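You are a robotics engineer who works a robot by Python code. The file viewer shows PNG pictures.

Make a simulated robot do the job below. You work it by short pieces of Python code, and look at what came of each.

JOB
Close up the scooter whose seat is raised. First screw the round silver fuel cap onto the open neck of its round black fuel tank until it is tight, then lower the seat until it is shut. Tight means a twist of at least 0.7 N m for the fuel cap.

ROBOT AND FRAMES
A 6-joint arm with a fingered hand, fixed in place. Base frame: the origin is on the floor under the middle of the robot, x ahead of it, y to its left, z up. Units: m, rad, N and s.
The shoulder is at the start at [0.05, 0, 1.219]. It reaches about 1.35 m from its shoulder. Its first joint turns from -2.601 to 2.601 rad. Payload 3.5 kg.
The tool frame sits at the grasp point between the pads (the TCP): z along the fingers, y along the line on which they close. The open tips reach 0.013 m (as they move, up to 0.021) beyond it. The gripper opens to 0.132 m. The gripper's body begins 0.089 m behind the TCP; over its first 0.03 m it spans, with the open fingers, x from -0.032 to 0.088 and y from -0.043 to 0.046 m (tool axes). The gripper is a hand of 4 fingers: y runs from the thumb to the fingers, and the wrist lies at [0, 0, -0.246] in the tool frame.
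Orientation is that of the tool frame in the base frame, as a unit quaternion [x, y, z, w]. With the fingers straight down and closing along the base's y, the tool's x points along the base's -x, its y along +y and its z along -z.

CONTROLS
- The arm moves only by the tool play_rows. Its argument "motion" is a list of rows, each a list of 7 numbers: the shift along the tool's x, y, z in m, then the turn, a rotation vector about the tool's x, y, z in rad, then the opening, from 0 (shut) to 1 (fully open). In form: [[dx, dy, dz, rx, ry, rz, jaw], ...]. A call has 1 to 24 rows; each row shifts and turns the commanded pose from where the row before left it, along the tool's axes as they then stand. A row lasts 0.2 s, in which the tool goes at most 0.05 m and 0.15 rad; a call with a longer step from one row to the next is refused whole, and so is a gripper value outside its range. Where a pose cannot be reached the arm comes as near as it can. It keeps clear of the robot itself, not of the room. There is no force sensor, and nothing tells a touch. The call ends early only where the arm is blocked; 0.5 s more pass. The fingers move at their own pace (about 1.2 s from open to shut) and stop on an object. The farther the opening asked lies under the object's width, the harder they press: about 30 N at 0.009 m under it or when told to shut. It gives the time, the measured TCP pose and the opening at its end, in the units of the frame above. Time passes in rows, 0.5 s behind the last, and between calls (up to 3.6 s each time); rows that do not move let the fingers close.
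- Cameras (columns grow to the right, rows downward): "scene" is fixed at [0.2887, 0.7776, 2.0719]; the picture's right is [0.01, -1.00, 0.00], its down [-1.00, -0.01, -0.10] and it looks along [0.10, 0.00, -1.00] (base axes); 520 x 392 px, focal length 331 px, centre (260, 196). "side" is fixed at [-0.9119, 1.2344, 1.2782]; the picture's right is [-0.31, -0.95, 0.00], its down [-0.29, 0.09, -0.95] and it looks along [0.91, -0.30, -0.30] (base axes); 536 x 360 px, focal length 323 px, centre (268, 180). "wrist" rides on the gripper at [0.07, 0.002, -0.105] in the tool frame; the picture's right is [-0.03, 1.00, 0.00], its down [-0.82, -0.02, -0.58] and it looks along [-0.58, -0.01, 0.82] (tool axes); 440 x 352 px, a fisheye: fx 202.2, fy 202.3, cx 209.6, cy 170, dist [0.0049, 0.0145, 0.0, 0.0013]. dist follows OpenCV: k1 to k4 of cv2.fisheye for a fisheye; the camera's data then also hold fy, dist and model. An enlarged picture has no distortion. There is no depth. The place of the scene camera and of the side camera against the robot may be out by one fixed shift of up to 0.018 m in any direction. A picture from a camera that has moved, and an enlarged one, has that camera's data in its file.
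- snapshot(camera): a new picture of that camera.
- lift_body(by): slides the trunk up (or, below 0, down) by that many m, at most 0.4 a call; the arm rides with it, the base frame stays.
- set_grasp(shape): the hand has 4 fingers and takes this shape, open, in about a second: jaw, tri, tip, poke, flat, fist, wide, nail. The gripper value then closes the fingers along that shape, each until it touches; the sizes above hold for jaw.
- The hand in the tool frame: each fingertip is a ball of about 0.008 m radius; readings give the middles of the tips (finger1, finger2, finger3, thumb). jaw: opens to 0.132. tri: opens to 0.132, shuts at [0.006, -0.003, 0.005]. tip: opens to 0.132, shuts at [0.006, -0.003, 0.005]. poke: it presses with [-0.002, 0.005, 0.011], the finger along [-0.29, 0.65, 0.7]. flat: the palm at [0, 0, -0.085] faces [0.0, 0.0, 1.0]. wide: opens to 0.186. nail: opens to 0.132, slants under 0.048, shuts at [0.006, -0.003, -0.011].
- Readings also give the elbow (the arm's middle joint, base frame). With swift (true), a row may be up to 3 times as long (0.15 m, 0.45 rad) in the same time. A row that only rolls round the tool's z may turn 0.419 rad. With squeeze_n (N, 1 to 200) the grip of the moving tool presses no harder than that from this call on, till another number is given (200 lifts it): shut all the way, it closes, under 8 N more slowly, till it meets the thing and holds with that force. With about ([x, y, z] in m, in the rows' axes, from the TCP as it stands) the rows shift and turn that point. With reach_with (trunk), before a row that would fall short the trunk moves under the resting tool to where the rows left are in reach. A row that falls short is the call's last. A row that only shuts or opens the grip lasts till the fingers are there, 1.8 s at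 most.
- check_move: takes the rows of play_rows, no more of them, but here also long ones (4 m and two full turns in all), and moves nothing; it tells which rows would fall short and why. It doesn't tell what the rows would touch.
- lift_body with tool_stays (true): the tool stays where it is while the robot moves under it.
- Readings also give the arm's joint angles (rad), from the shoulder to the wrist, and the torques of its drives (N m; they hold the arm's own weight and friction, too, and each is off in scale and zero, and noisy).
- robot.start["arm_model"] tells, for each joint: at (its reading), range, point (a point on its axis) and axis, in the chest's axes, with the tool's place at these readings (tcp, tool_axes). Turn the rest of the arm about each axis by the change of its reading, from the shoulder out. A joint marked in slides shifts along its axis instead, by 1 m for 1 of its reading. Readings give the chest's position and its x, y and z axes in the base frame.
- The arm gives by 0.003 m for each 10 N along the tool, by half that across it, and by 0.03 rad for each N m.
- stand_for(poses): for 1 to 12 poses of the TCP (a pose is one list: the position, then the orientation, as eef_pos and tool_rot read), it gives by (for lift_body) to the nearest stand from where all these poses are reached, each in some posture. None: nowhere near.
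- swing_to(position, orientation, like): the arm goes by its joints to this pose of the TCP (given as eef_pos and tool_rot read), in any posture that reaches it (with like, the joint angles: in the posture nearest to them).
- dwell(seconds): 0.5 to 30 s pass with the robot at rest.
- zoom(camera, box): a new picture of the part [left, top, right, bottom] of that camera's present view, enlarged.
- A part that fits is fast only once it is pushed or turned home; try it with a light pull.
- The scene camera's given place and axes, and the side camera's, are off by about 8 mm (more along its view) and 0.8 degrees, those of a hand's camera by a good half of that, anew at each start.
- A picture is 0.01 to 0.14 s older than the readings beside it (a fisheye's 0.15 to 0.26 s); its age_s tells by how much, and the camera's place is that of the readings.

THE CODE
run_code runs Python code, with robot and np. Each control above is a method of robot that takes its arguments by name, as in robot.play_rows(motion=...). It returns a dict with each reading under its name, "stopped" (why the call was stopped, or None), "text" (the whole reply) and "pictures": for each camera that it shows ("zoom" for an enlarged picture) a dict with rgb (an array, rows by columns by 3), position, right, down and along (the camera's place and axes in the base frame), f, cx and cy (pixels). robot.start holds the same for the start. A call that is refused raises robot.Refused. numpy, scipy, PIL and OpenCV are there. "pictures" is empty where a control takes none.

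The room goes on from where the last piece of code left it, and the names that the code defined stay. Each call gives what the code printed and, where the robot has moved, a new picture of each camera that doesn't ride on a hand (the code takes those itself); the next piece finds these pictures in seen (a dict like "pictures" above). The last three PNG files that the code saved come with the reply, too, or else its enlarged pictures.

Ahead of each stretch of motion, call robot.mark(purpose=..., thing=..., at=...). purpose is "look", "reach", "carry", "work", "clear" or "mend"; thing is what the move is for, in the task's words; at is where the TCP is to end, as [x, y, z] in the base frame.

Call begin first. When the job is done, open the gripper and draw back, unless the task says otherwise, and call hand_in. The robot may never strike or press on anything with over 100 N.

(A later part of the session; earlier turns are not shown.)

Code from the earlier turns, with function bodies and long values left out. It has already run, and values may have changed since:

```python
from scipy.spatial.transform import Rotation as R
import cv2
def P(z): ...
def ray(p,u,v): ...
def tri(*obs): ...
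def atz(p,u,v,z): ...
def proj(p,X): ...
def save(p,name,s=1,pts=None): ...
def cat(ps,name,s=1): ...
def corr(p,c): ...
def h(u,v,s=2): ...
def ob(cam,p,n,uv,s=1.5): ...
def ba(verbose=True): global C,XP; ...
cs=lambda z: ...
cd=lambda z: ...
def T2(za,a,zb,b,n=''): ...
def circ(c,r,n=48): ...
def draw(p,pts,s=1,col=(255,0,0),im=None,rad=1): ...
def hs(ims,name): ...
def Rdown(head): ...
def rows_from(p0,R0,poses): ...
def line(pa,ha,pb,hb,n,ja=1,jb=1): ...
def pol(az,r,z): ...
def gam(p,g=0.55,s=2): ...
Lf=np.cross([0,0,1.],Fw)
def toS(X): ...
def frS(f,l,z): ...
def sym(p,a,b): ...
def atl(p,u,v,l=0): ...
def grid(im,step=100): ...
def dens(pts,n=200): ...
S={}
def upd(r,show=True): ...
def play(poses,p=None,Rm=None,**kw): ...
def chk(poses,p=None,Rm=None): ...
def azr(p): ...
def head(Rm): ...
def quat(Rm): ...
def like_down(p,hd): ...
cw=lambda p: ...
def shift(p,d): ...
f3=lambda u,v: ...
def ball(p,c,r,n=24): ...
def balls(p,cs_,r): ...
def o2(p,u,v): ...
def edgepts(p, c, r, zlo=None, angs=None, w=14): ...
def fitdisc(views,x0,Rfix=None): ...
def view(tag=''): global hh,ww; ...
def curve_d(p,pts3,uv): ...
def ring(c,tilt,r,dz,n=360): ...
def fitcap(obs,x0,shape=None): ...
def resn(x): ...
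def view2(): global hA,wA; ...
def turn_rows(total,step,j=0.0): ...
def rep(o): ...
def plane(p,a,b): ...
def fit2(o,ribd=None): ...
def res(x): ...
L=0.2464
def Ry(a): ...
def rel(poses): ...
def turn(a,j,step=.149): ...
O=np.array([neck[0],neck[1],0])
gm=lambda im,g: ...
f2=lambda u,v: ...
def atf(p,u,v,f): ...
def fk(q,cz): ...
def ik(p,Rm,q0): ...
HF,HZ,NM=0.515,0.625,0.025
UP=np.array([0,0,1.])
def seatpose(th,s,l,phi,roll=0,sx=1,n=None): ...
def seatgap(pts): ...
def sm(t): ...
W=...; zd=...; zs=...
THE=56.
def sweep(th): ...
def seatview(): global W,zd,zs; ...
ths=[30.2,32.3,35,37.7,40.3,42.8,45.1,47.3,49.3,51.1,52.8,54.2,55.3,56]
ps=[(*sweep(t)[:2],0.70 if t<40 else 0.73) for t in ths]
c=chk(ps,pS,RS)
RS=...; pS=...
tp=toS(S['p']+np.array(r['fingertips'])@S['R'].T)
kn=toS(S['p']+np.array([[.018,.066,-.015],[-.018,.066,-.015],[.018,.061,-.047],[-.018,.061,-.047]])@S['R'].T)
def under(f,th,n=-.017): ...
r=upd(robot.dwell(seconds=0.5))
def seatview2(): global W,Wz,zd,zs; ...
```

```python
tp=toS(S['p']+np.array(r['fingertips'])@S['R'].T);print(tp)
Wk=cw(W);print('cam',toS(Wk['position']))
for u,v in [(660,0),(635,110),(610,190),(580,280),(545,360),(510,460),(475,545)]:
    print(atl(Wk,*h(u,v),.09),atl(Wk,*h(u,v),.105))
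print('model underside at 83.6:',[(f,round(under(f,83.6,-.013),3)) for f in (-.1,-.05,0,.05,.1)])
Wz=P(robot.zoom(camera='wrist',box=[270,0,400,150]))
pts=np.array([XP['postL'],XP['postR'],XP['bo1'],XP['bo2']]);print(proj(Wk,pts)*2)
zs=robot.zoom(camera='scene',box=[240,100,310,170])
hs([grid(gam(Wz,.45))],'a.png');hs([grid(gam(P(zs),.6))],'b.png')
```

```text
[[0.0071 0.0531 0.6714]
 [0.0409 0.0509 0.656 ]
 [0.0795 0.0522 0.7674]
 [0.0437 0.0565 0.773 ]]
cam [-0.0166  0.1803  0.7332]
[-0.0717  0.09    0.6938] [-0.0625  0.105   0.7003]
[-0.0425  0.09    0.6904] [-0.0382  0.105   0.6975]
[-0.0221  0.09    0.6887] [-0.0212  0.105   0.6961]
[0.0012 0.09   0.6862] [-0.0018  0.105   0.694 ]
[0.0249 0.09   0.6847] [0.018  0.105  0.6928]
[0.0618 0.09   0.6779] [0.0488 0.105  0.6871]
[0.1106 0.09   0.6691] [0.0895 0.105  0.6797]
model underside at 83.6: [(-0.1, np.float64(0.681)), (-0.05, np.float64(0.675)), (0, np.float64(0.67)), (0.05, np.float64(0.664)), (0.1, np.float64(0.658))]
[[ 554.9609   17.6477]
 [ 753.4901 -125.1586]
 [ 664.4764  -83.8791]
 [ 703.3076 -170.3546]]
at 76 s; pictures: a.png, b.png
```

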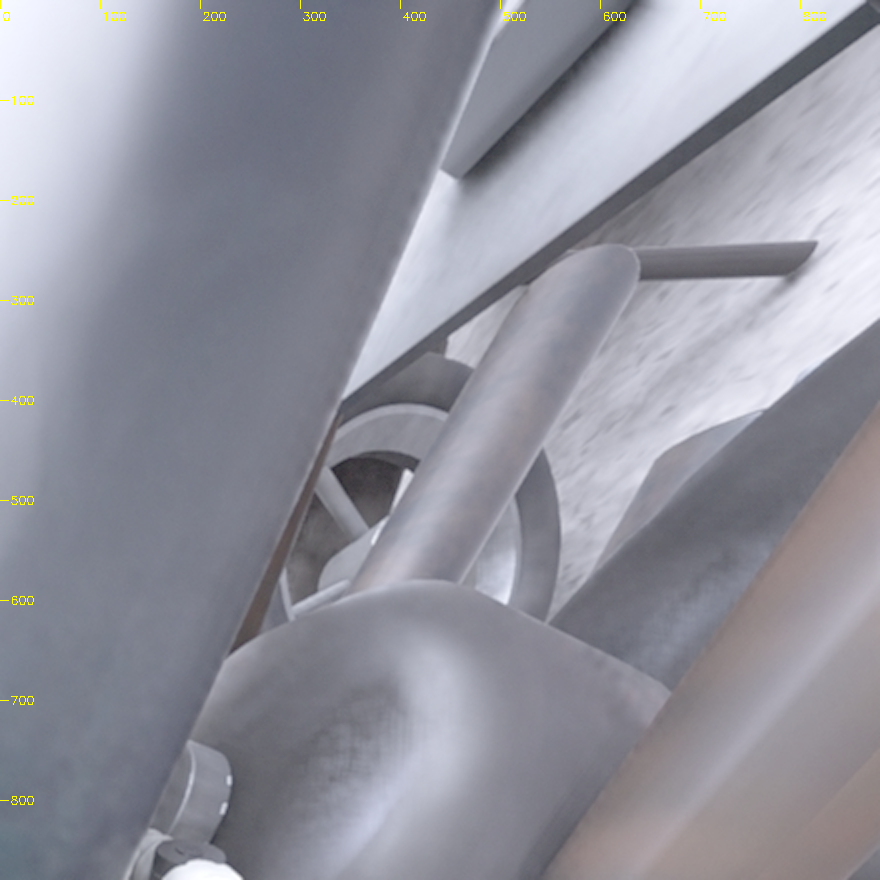

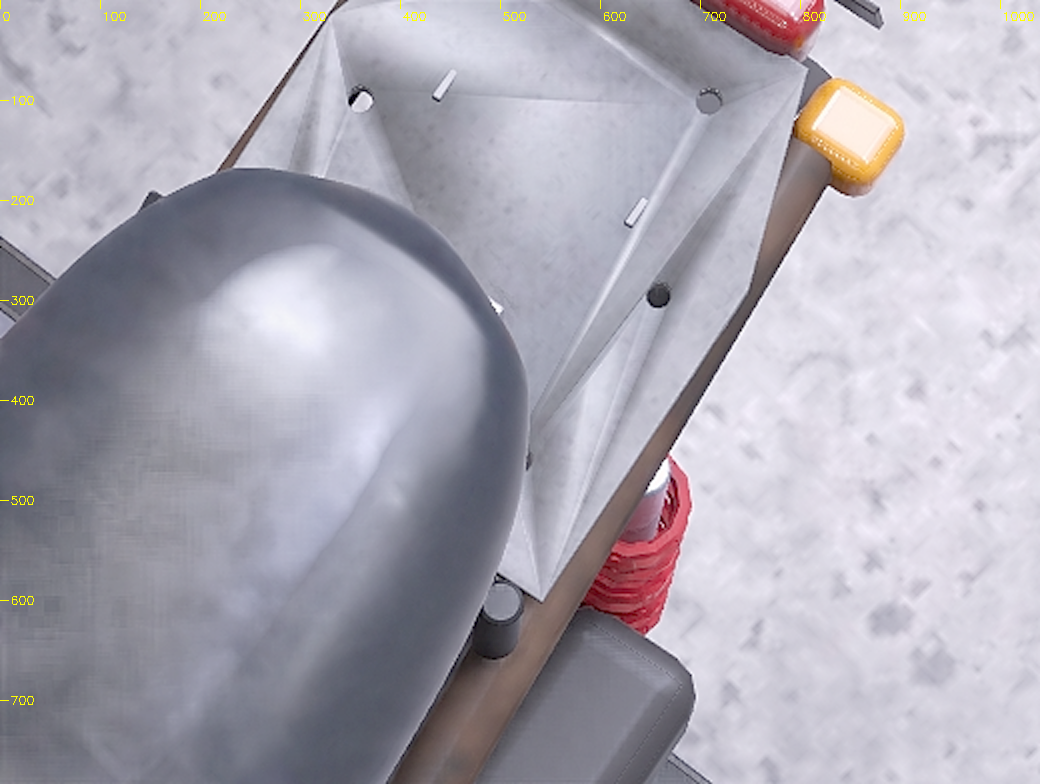

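```python
ref=P(robot.zoom(camera='side',box=[225,163,285,203]))
robot.mark(purpose='work',thing='seat',at=[.4988,.8602,.702])
r=upd(robot.lift_body(by=-0.012));print(r['fingertips'],toS(S['p']+np.array(r['fingertips'])@S['R'].T))
aft=P(robot.zoom(camera='side',box=[225,163,285,203]))
W=robot.snapshot(camera='wrist')['pictures']['wrist']
hs([grid(gam(ref,1.2,1.5)),grid(gam(aft,1.2,1.5))],'a.png');hs([grid(gam(W,.5))],'b.png')
```

```text
t 76.7 p [0.4992 0.8585 0.7035] head 318.66 z [0.6491 0.7595 0.0429] w 0.0957 stop None
   q [-1.166, 0.0, 0.12, 0.133, -1.712, -0.305, -1.756] tq [-3.29, 0.01, -0.07, -0.09, 0.94, 1.8, -0.82] chest z 0.6909
[[0.0189, 0.0435, 0.0061], [-0.0181, 0.0444, 0.0063], [-0.0178, -0.0717, 0.0031], [0.0193, -0.064, 0.0036]] [[0.0087 0.0557 0.6685]
 [0.0431 0.0507 0.656 ]
 [0.0801 0.0542 0.766 ]
 [0.0427 0.0585 0.7704]]
at 77 s; pictures: scene, side, a.png, b.png
```

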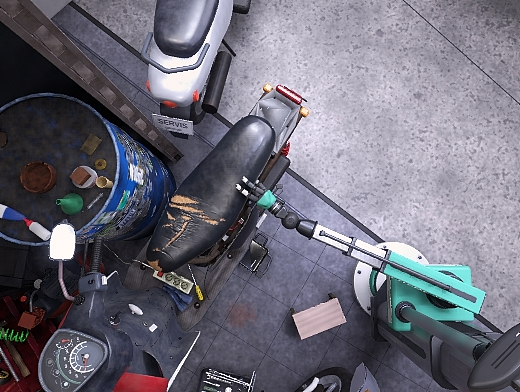

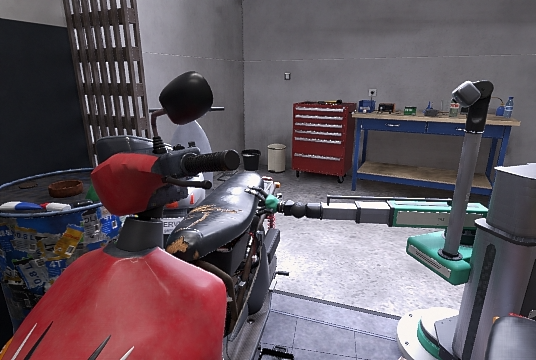

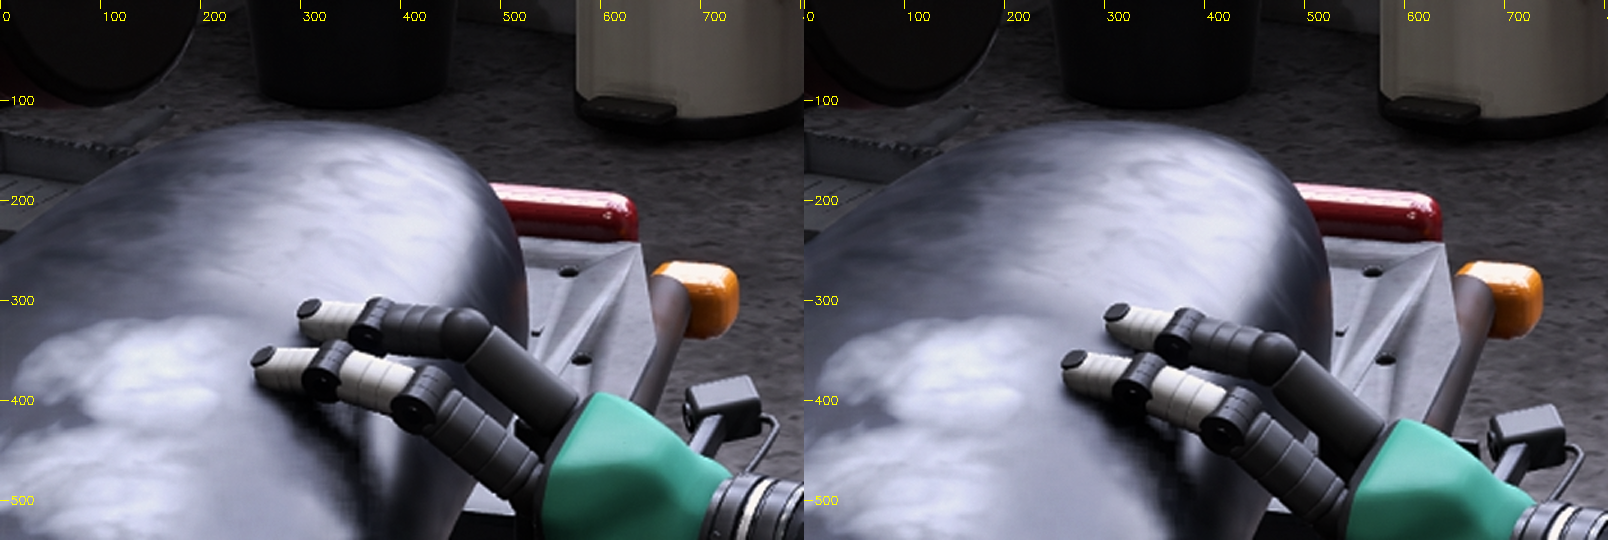

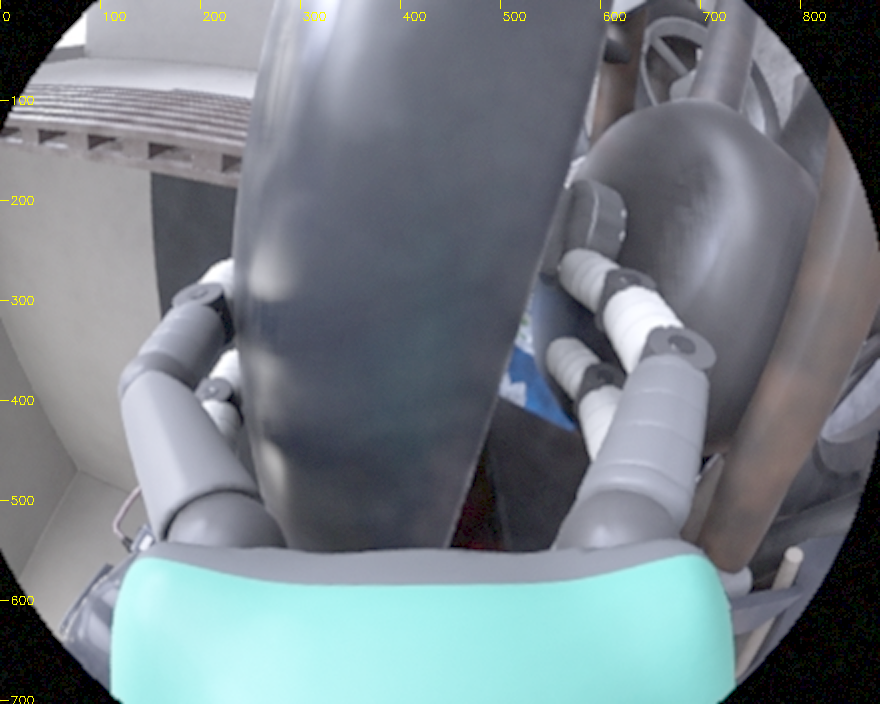

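```python
pC=pS-[0,0,.27];RC=RS.copy();wC_=pC-L*RC[:,2]
def out(dl,pitch,roll):
    ax=np.cross(RC[:,2],UP);ax/=np.linalg.norm(ax)
    Rm=R.from_rotvec(ax*np.radians(pitch)).as_matrix()@RC@R.from_rotvec([0,0,np.radians(roll)]).as_matrix()
    return wC_+dl*Lf+L*Rm[:,2],Rm
for rl in (12,-12):
    p,Rm=out(0,0,rl);print(rl,'x axis',toS(O+Rm[:,0]))
plan=[(0,1.3,3,.85),(0,2.6,6,.92),(.004,3,9,.92),(.018,3,12,.92),(.043,3,12,.92),(.078,3,12,.95),(.118,3,12,1),(.155,3,12,1),(.18,3,12,1),(.19,3,12,1)]
sg=1 if out(0,0,12)[1][2,0]<RC[2,0] else -1
ps=[(*out(a,b,sg*c_),j) for a,b,c_,j in plan]
for p,Rm,j in ps[:5]:
    y=.008+j*.066;print(toS(p+np.array([[.018,y,.005],[-.018,y,.005],[-.018,-y,.005],[.018,-y,.005]])@Rm.T).ravel())
c=chk(ps,pC,RC);print(c)
if c.startswith('every'):
    robot.mark(purpose='clear',thing='seat',at=[float(v) for v in ps[-1][0]])
    r=play(ps,pC,RC);print(toS(S['p']),r['fingertips'],[l for l in r['text'].split('\n') if 'reach' in l])
    W=robot.snapshot(camera='wrist')['pictures']['wrist']
    Wz=P(robot.zoom(camera='wrist',box=[170,20,330,200]))
    aft2=P(robot.zoom(camera='side',box=[225,163,285,203]));zd=robot.zoom(camera='side',box=[170,160,310,280])
    hs([grid(gam(W,.55))],'a.png');hs([grid(gam(Wz,.5))],'b.png');hs([grid(gam(aft2,1.2,1.5)),gam(P(zd),.6,1.5)],'c.png')
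```

```text
12 x axis [-0.9834  0.1192  0.1367]
-12 x axis [-0.8412  0.1192  0.5274]
[0.0084 0.0549 0.6509 0.0426 0.0502 0.6405 0.0804 0.0538 0.7629 0.0463
 0.0584 0.7733]
[0.0101 0.0533 0.6504 0.0448 0.0485 0.6418 0.0788 0.0563 0.7748 0.0442
 0.061  0.7834]
[0.0134 0.0565 0.6505 0.0484 0.0518 0.6438 0.0756 0.0614 0.7781 0.0406
 0.0661 0.7849]
[0.0167 0.0699 0.649  0.0521 0.0654 0.6441 0.0722 0.0759 0.7797 0.0369
 0.0805 0.7846]
[0.0167 0.0949 0.649  0.0521 0.0904 0.6441 0.0722 0.1009 0.7797 0.0369
 0.1055 0.7846]
every row is in reach
t 79.2 p [0.3906 0.7013 0.7129] head 318.92 z [0.644  0.7587 0.0985] w 0.1303 stop None
   q [-1.232, 0.0, 0.026, 0.038, -1.841, -0.377, -1.452] tq [0.58, 0.02, 0.29, 0.38, -0.36, -0.2, -0.04] chest z 0.688
[0.0444 0.2504 0.7129] [[0.0178, 0.0733, 0.0043], [-0.0188, 0.0746, 0.0056], [-0.0182, -0.074, 0.0049], [0.0189, -0.0745, 0.0049]] []
at 79 s; pictures: scene, side, a.png, b.png, c.png
```

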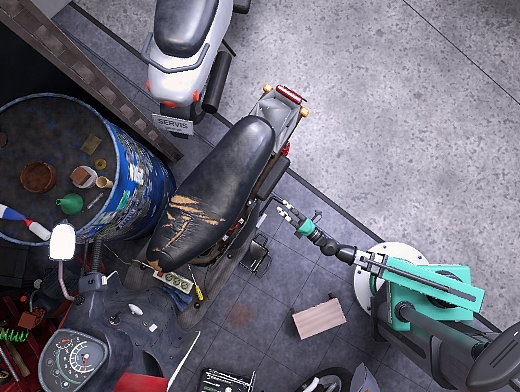

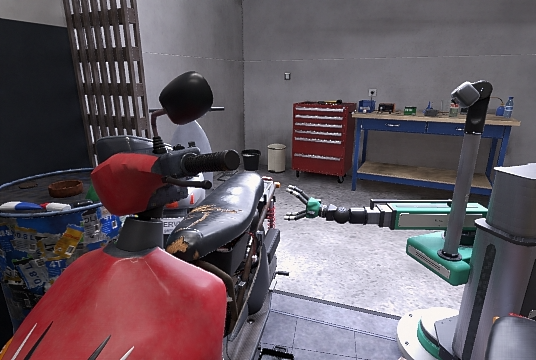

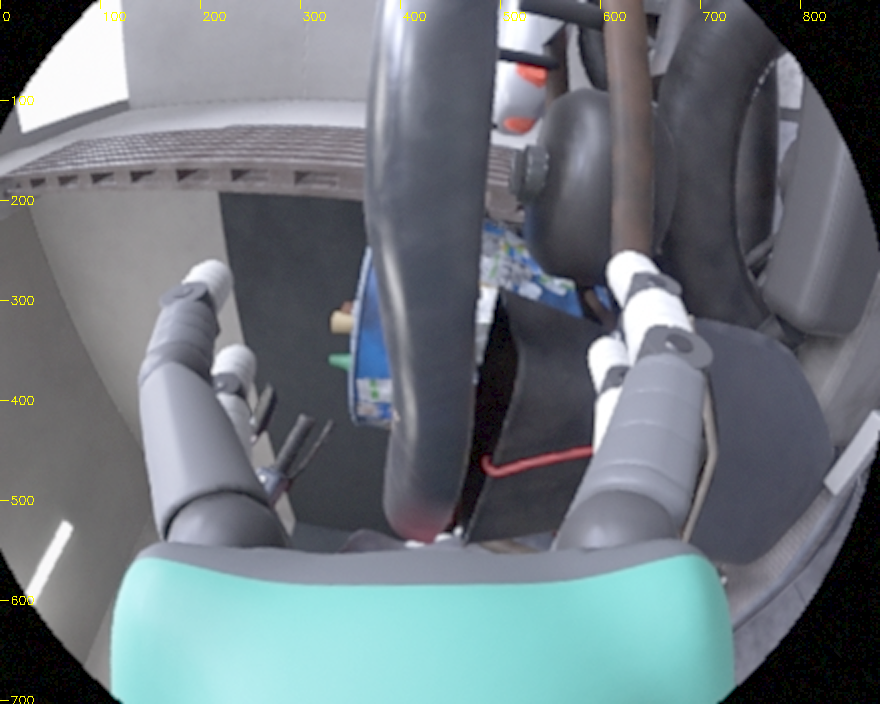

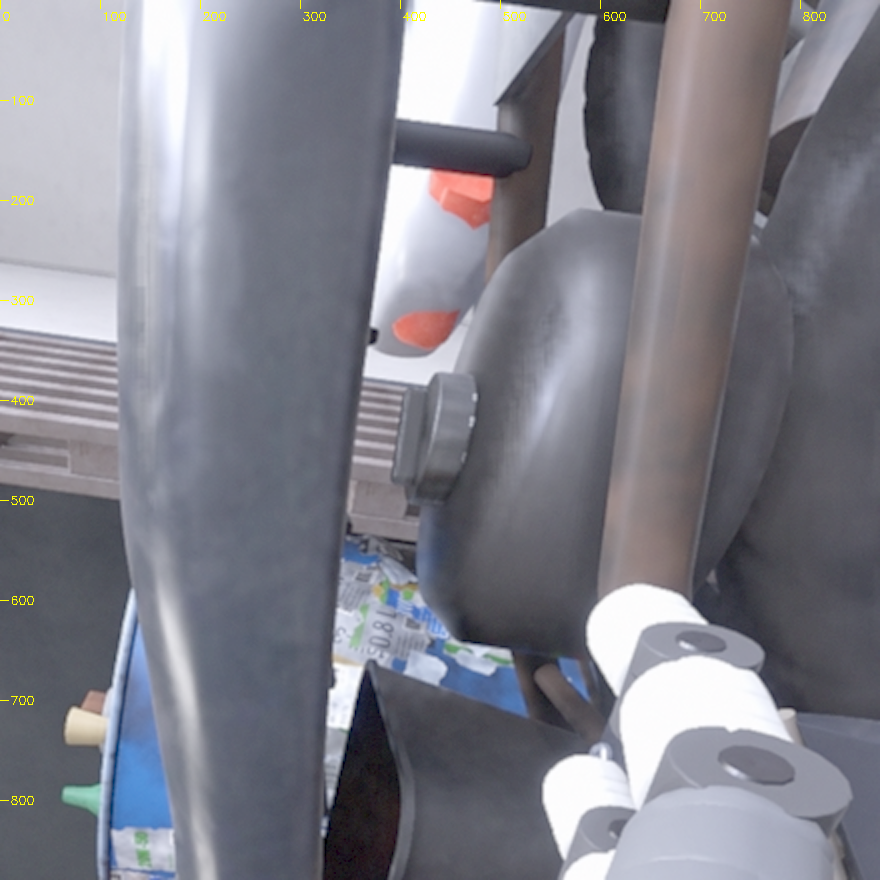

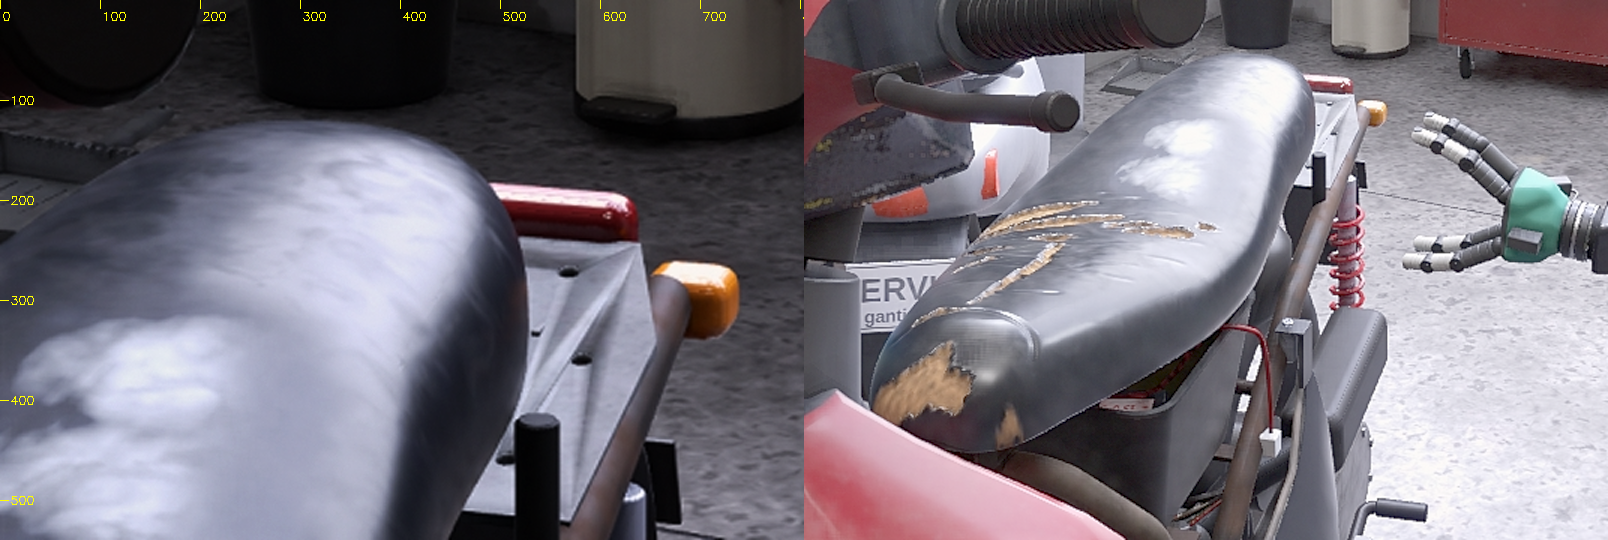

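```python
Wt=P(robot.zoom(camera='wrist',box=[225,0,300,60]));w_=cw(Wt);print('cam',toS(w_['position']))
im=gam(Wt,.5);draw(w_,np.array([XP['postL'],XP['postR'],XP['bo1'],XP['bo2']]),2,im=im,rad=4);hs([grid(im)],'a.png')
Wk=cw(W)
for u,v in [(496,10),(494,100),(487,200),(478,300),(471,400),(462,480)]: print(atl(Wk,*h(u,v),.08),atl(Wk,*h(u,v),.10))
now=robot.snapshot(camera='scene')['pictures']['scene']['rgb'];s0=robot.start['pictures']['scene']['rgb']
df=np.clip(np.abs(cv2.GaussianBlur(now.astype(np.float32),(0,0),1)-cv2.GaussianBlur(s0.astype(np.float32),(0,0),1)).mean(2)*4,0,255).astype(np.uint8)
hs([cv2.resize(x,None,fx=1.5,fy=1.5) for x in (now.astype(np.uint8),np.dstack([df]*3))],'b.png')
```

```text
cam [-0.0176  0.3714  0.7098]
[-0.1173  0.08    0.6956] [-0.1105  0.1     0.6965]
[-0.0515  0.08    0.688 ] [-0.0491  0.1     0.6895]
[0.0203 0.08   0.6817] [0.0177 0.1    0.6836]
[0.0978 0.08   0.6746] [0.0899 0.1    0.677 ]
[0.1927 0.08   0.6623] [0.1783 0.1    0.6655]
[0.2977 0.08   0.6505] [0.2761 0.1    0.6545]
at 79 s; pictures: a.png, b.png
```

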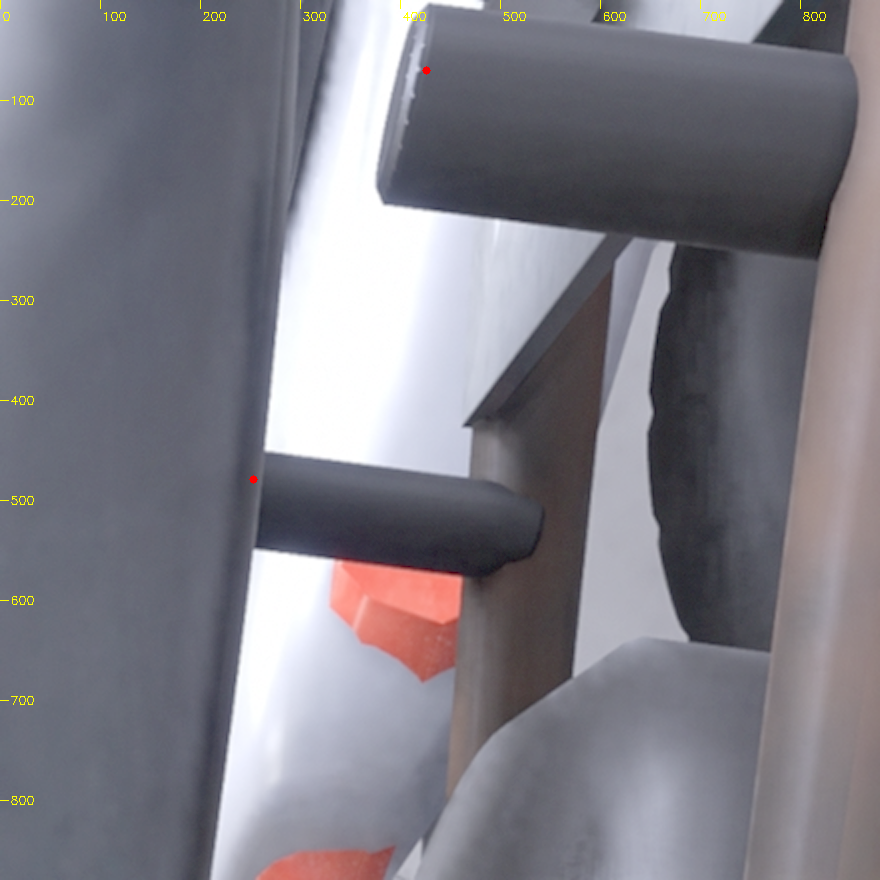

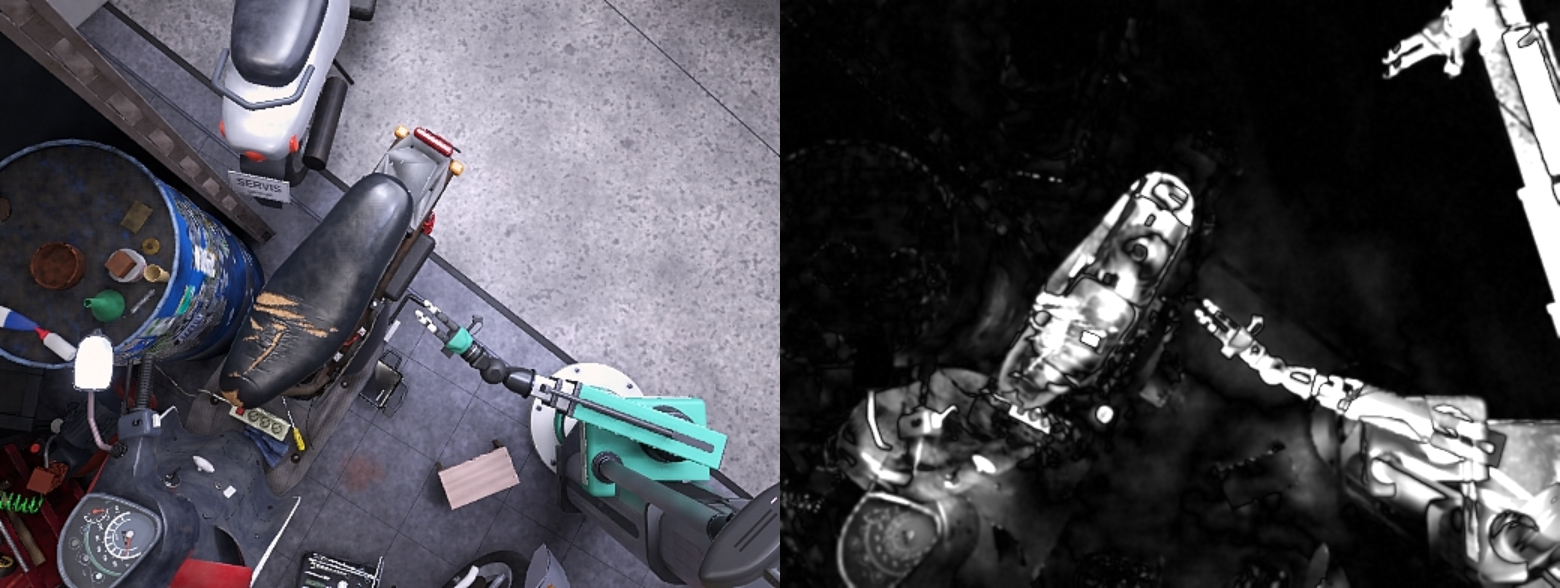

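```python
def top_edge(p):
    g=cv2.GaussianBlur(p['rgb'].astype(np.float32).mean(2),(0,0),1.2);o=[]
    for u in range(190,270,4):
        col=g[65:115,u:u+4].mean(1);d=np.gradient(col);k=np.argmax(d[1:-1])+1
        o.append(65+k+.5*(d[k-1]-d[k+1])/(d[k-1]-2*d[k]+d[k+1]))
    return np.array(o)
e0,e1_,e2_=top_edge(ref),top_edge(aft),top_edge(aft2);mm=1.8/ref['f']*1000
print('tail sank under press, mm',np.median(e1_-e0)*mm,'after release',np.median(e2_-e0)*mm)
Wu=P(robot.zoom(camera='wrist',box=[150,0,380,110]));Wv=P(robot.zoom(camera='wrist',box=[205,190,275,275]))
hs([grid(gam(Wu,.55))],'a.png');hs([grid(gam(Wv,.4))],'b.png')
```

```text
tail sank under press, mm 0.0007782130272598718 after release -0.002853453958023371
at 79 s; pictures: a.png, b.png
```

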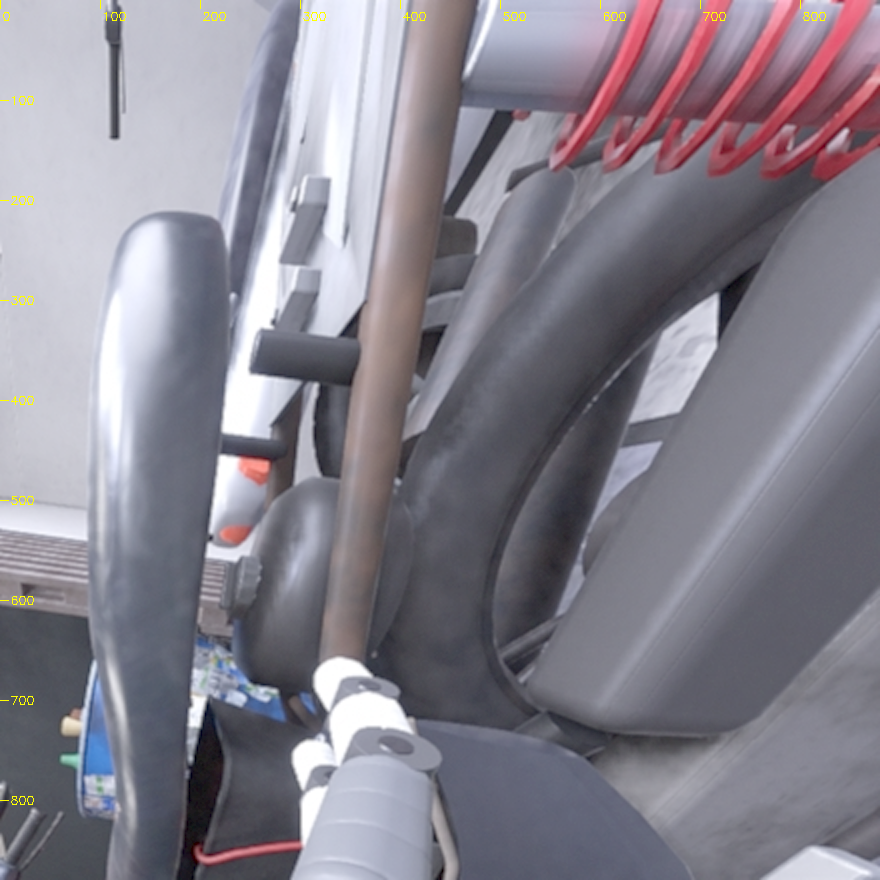

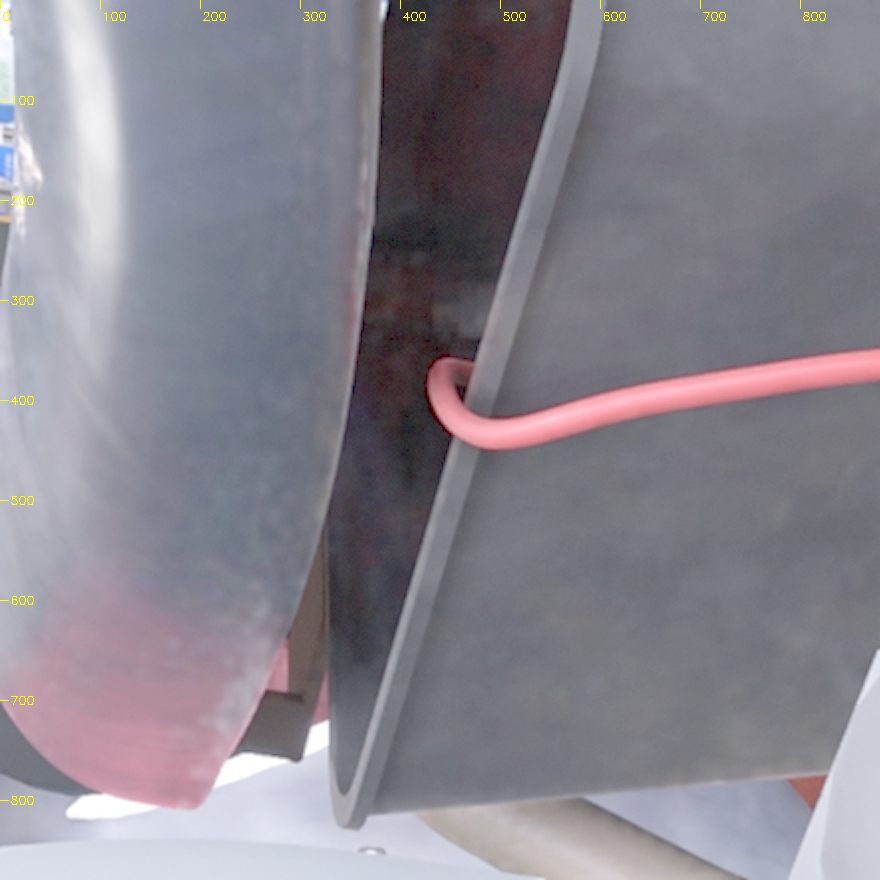

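Request:
hand_in()

```text
Handed in.
```

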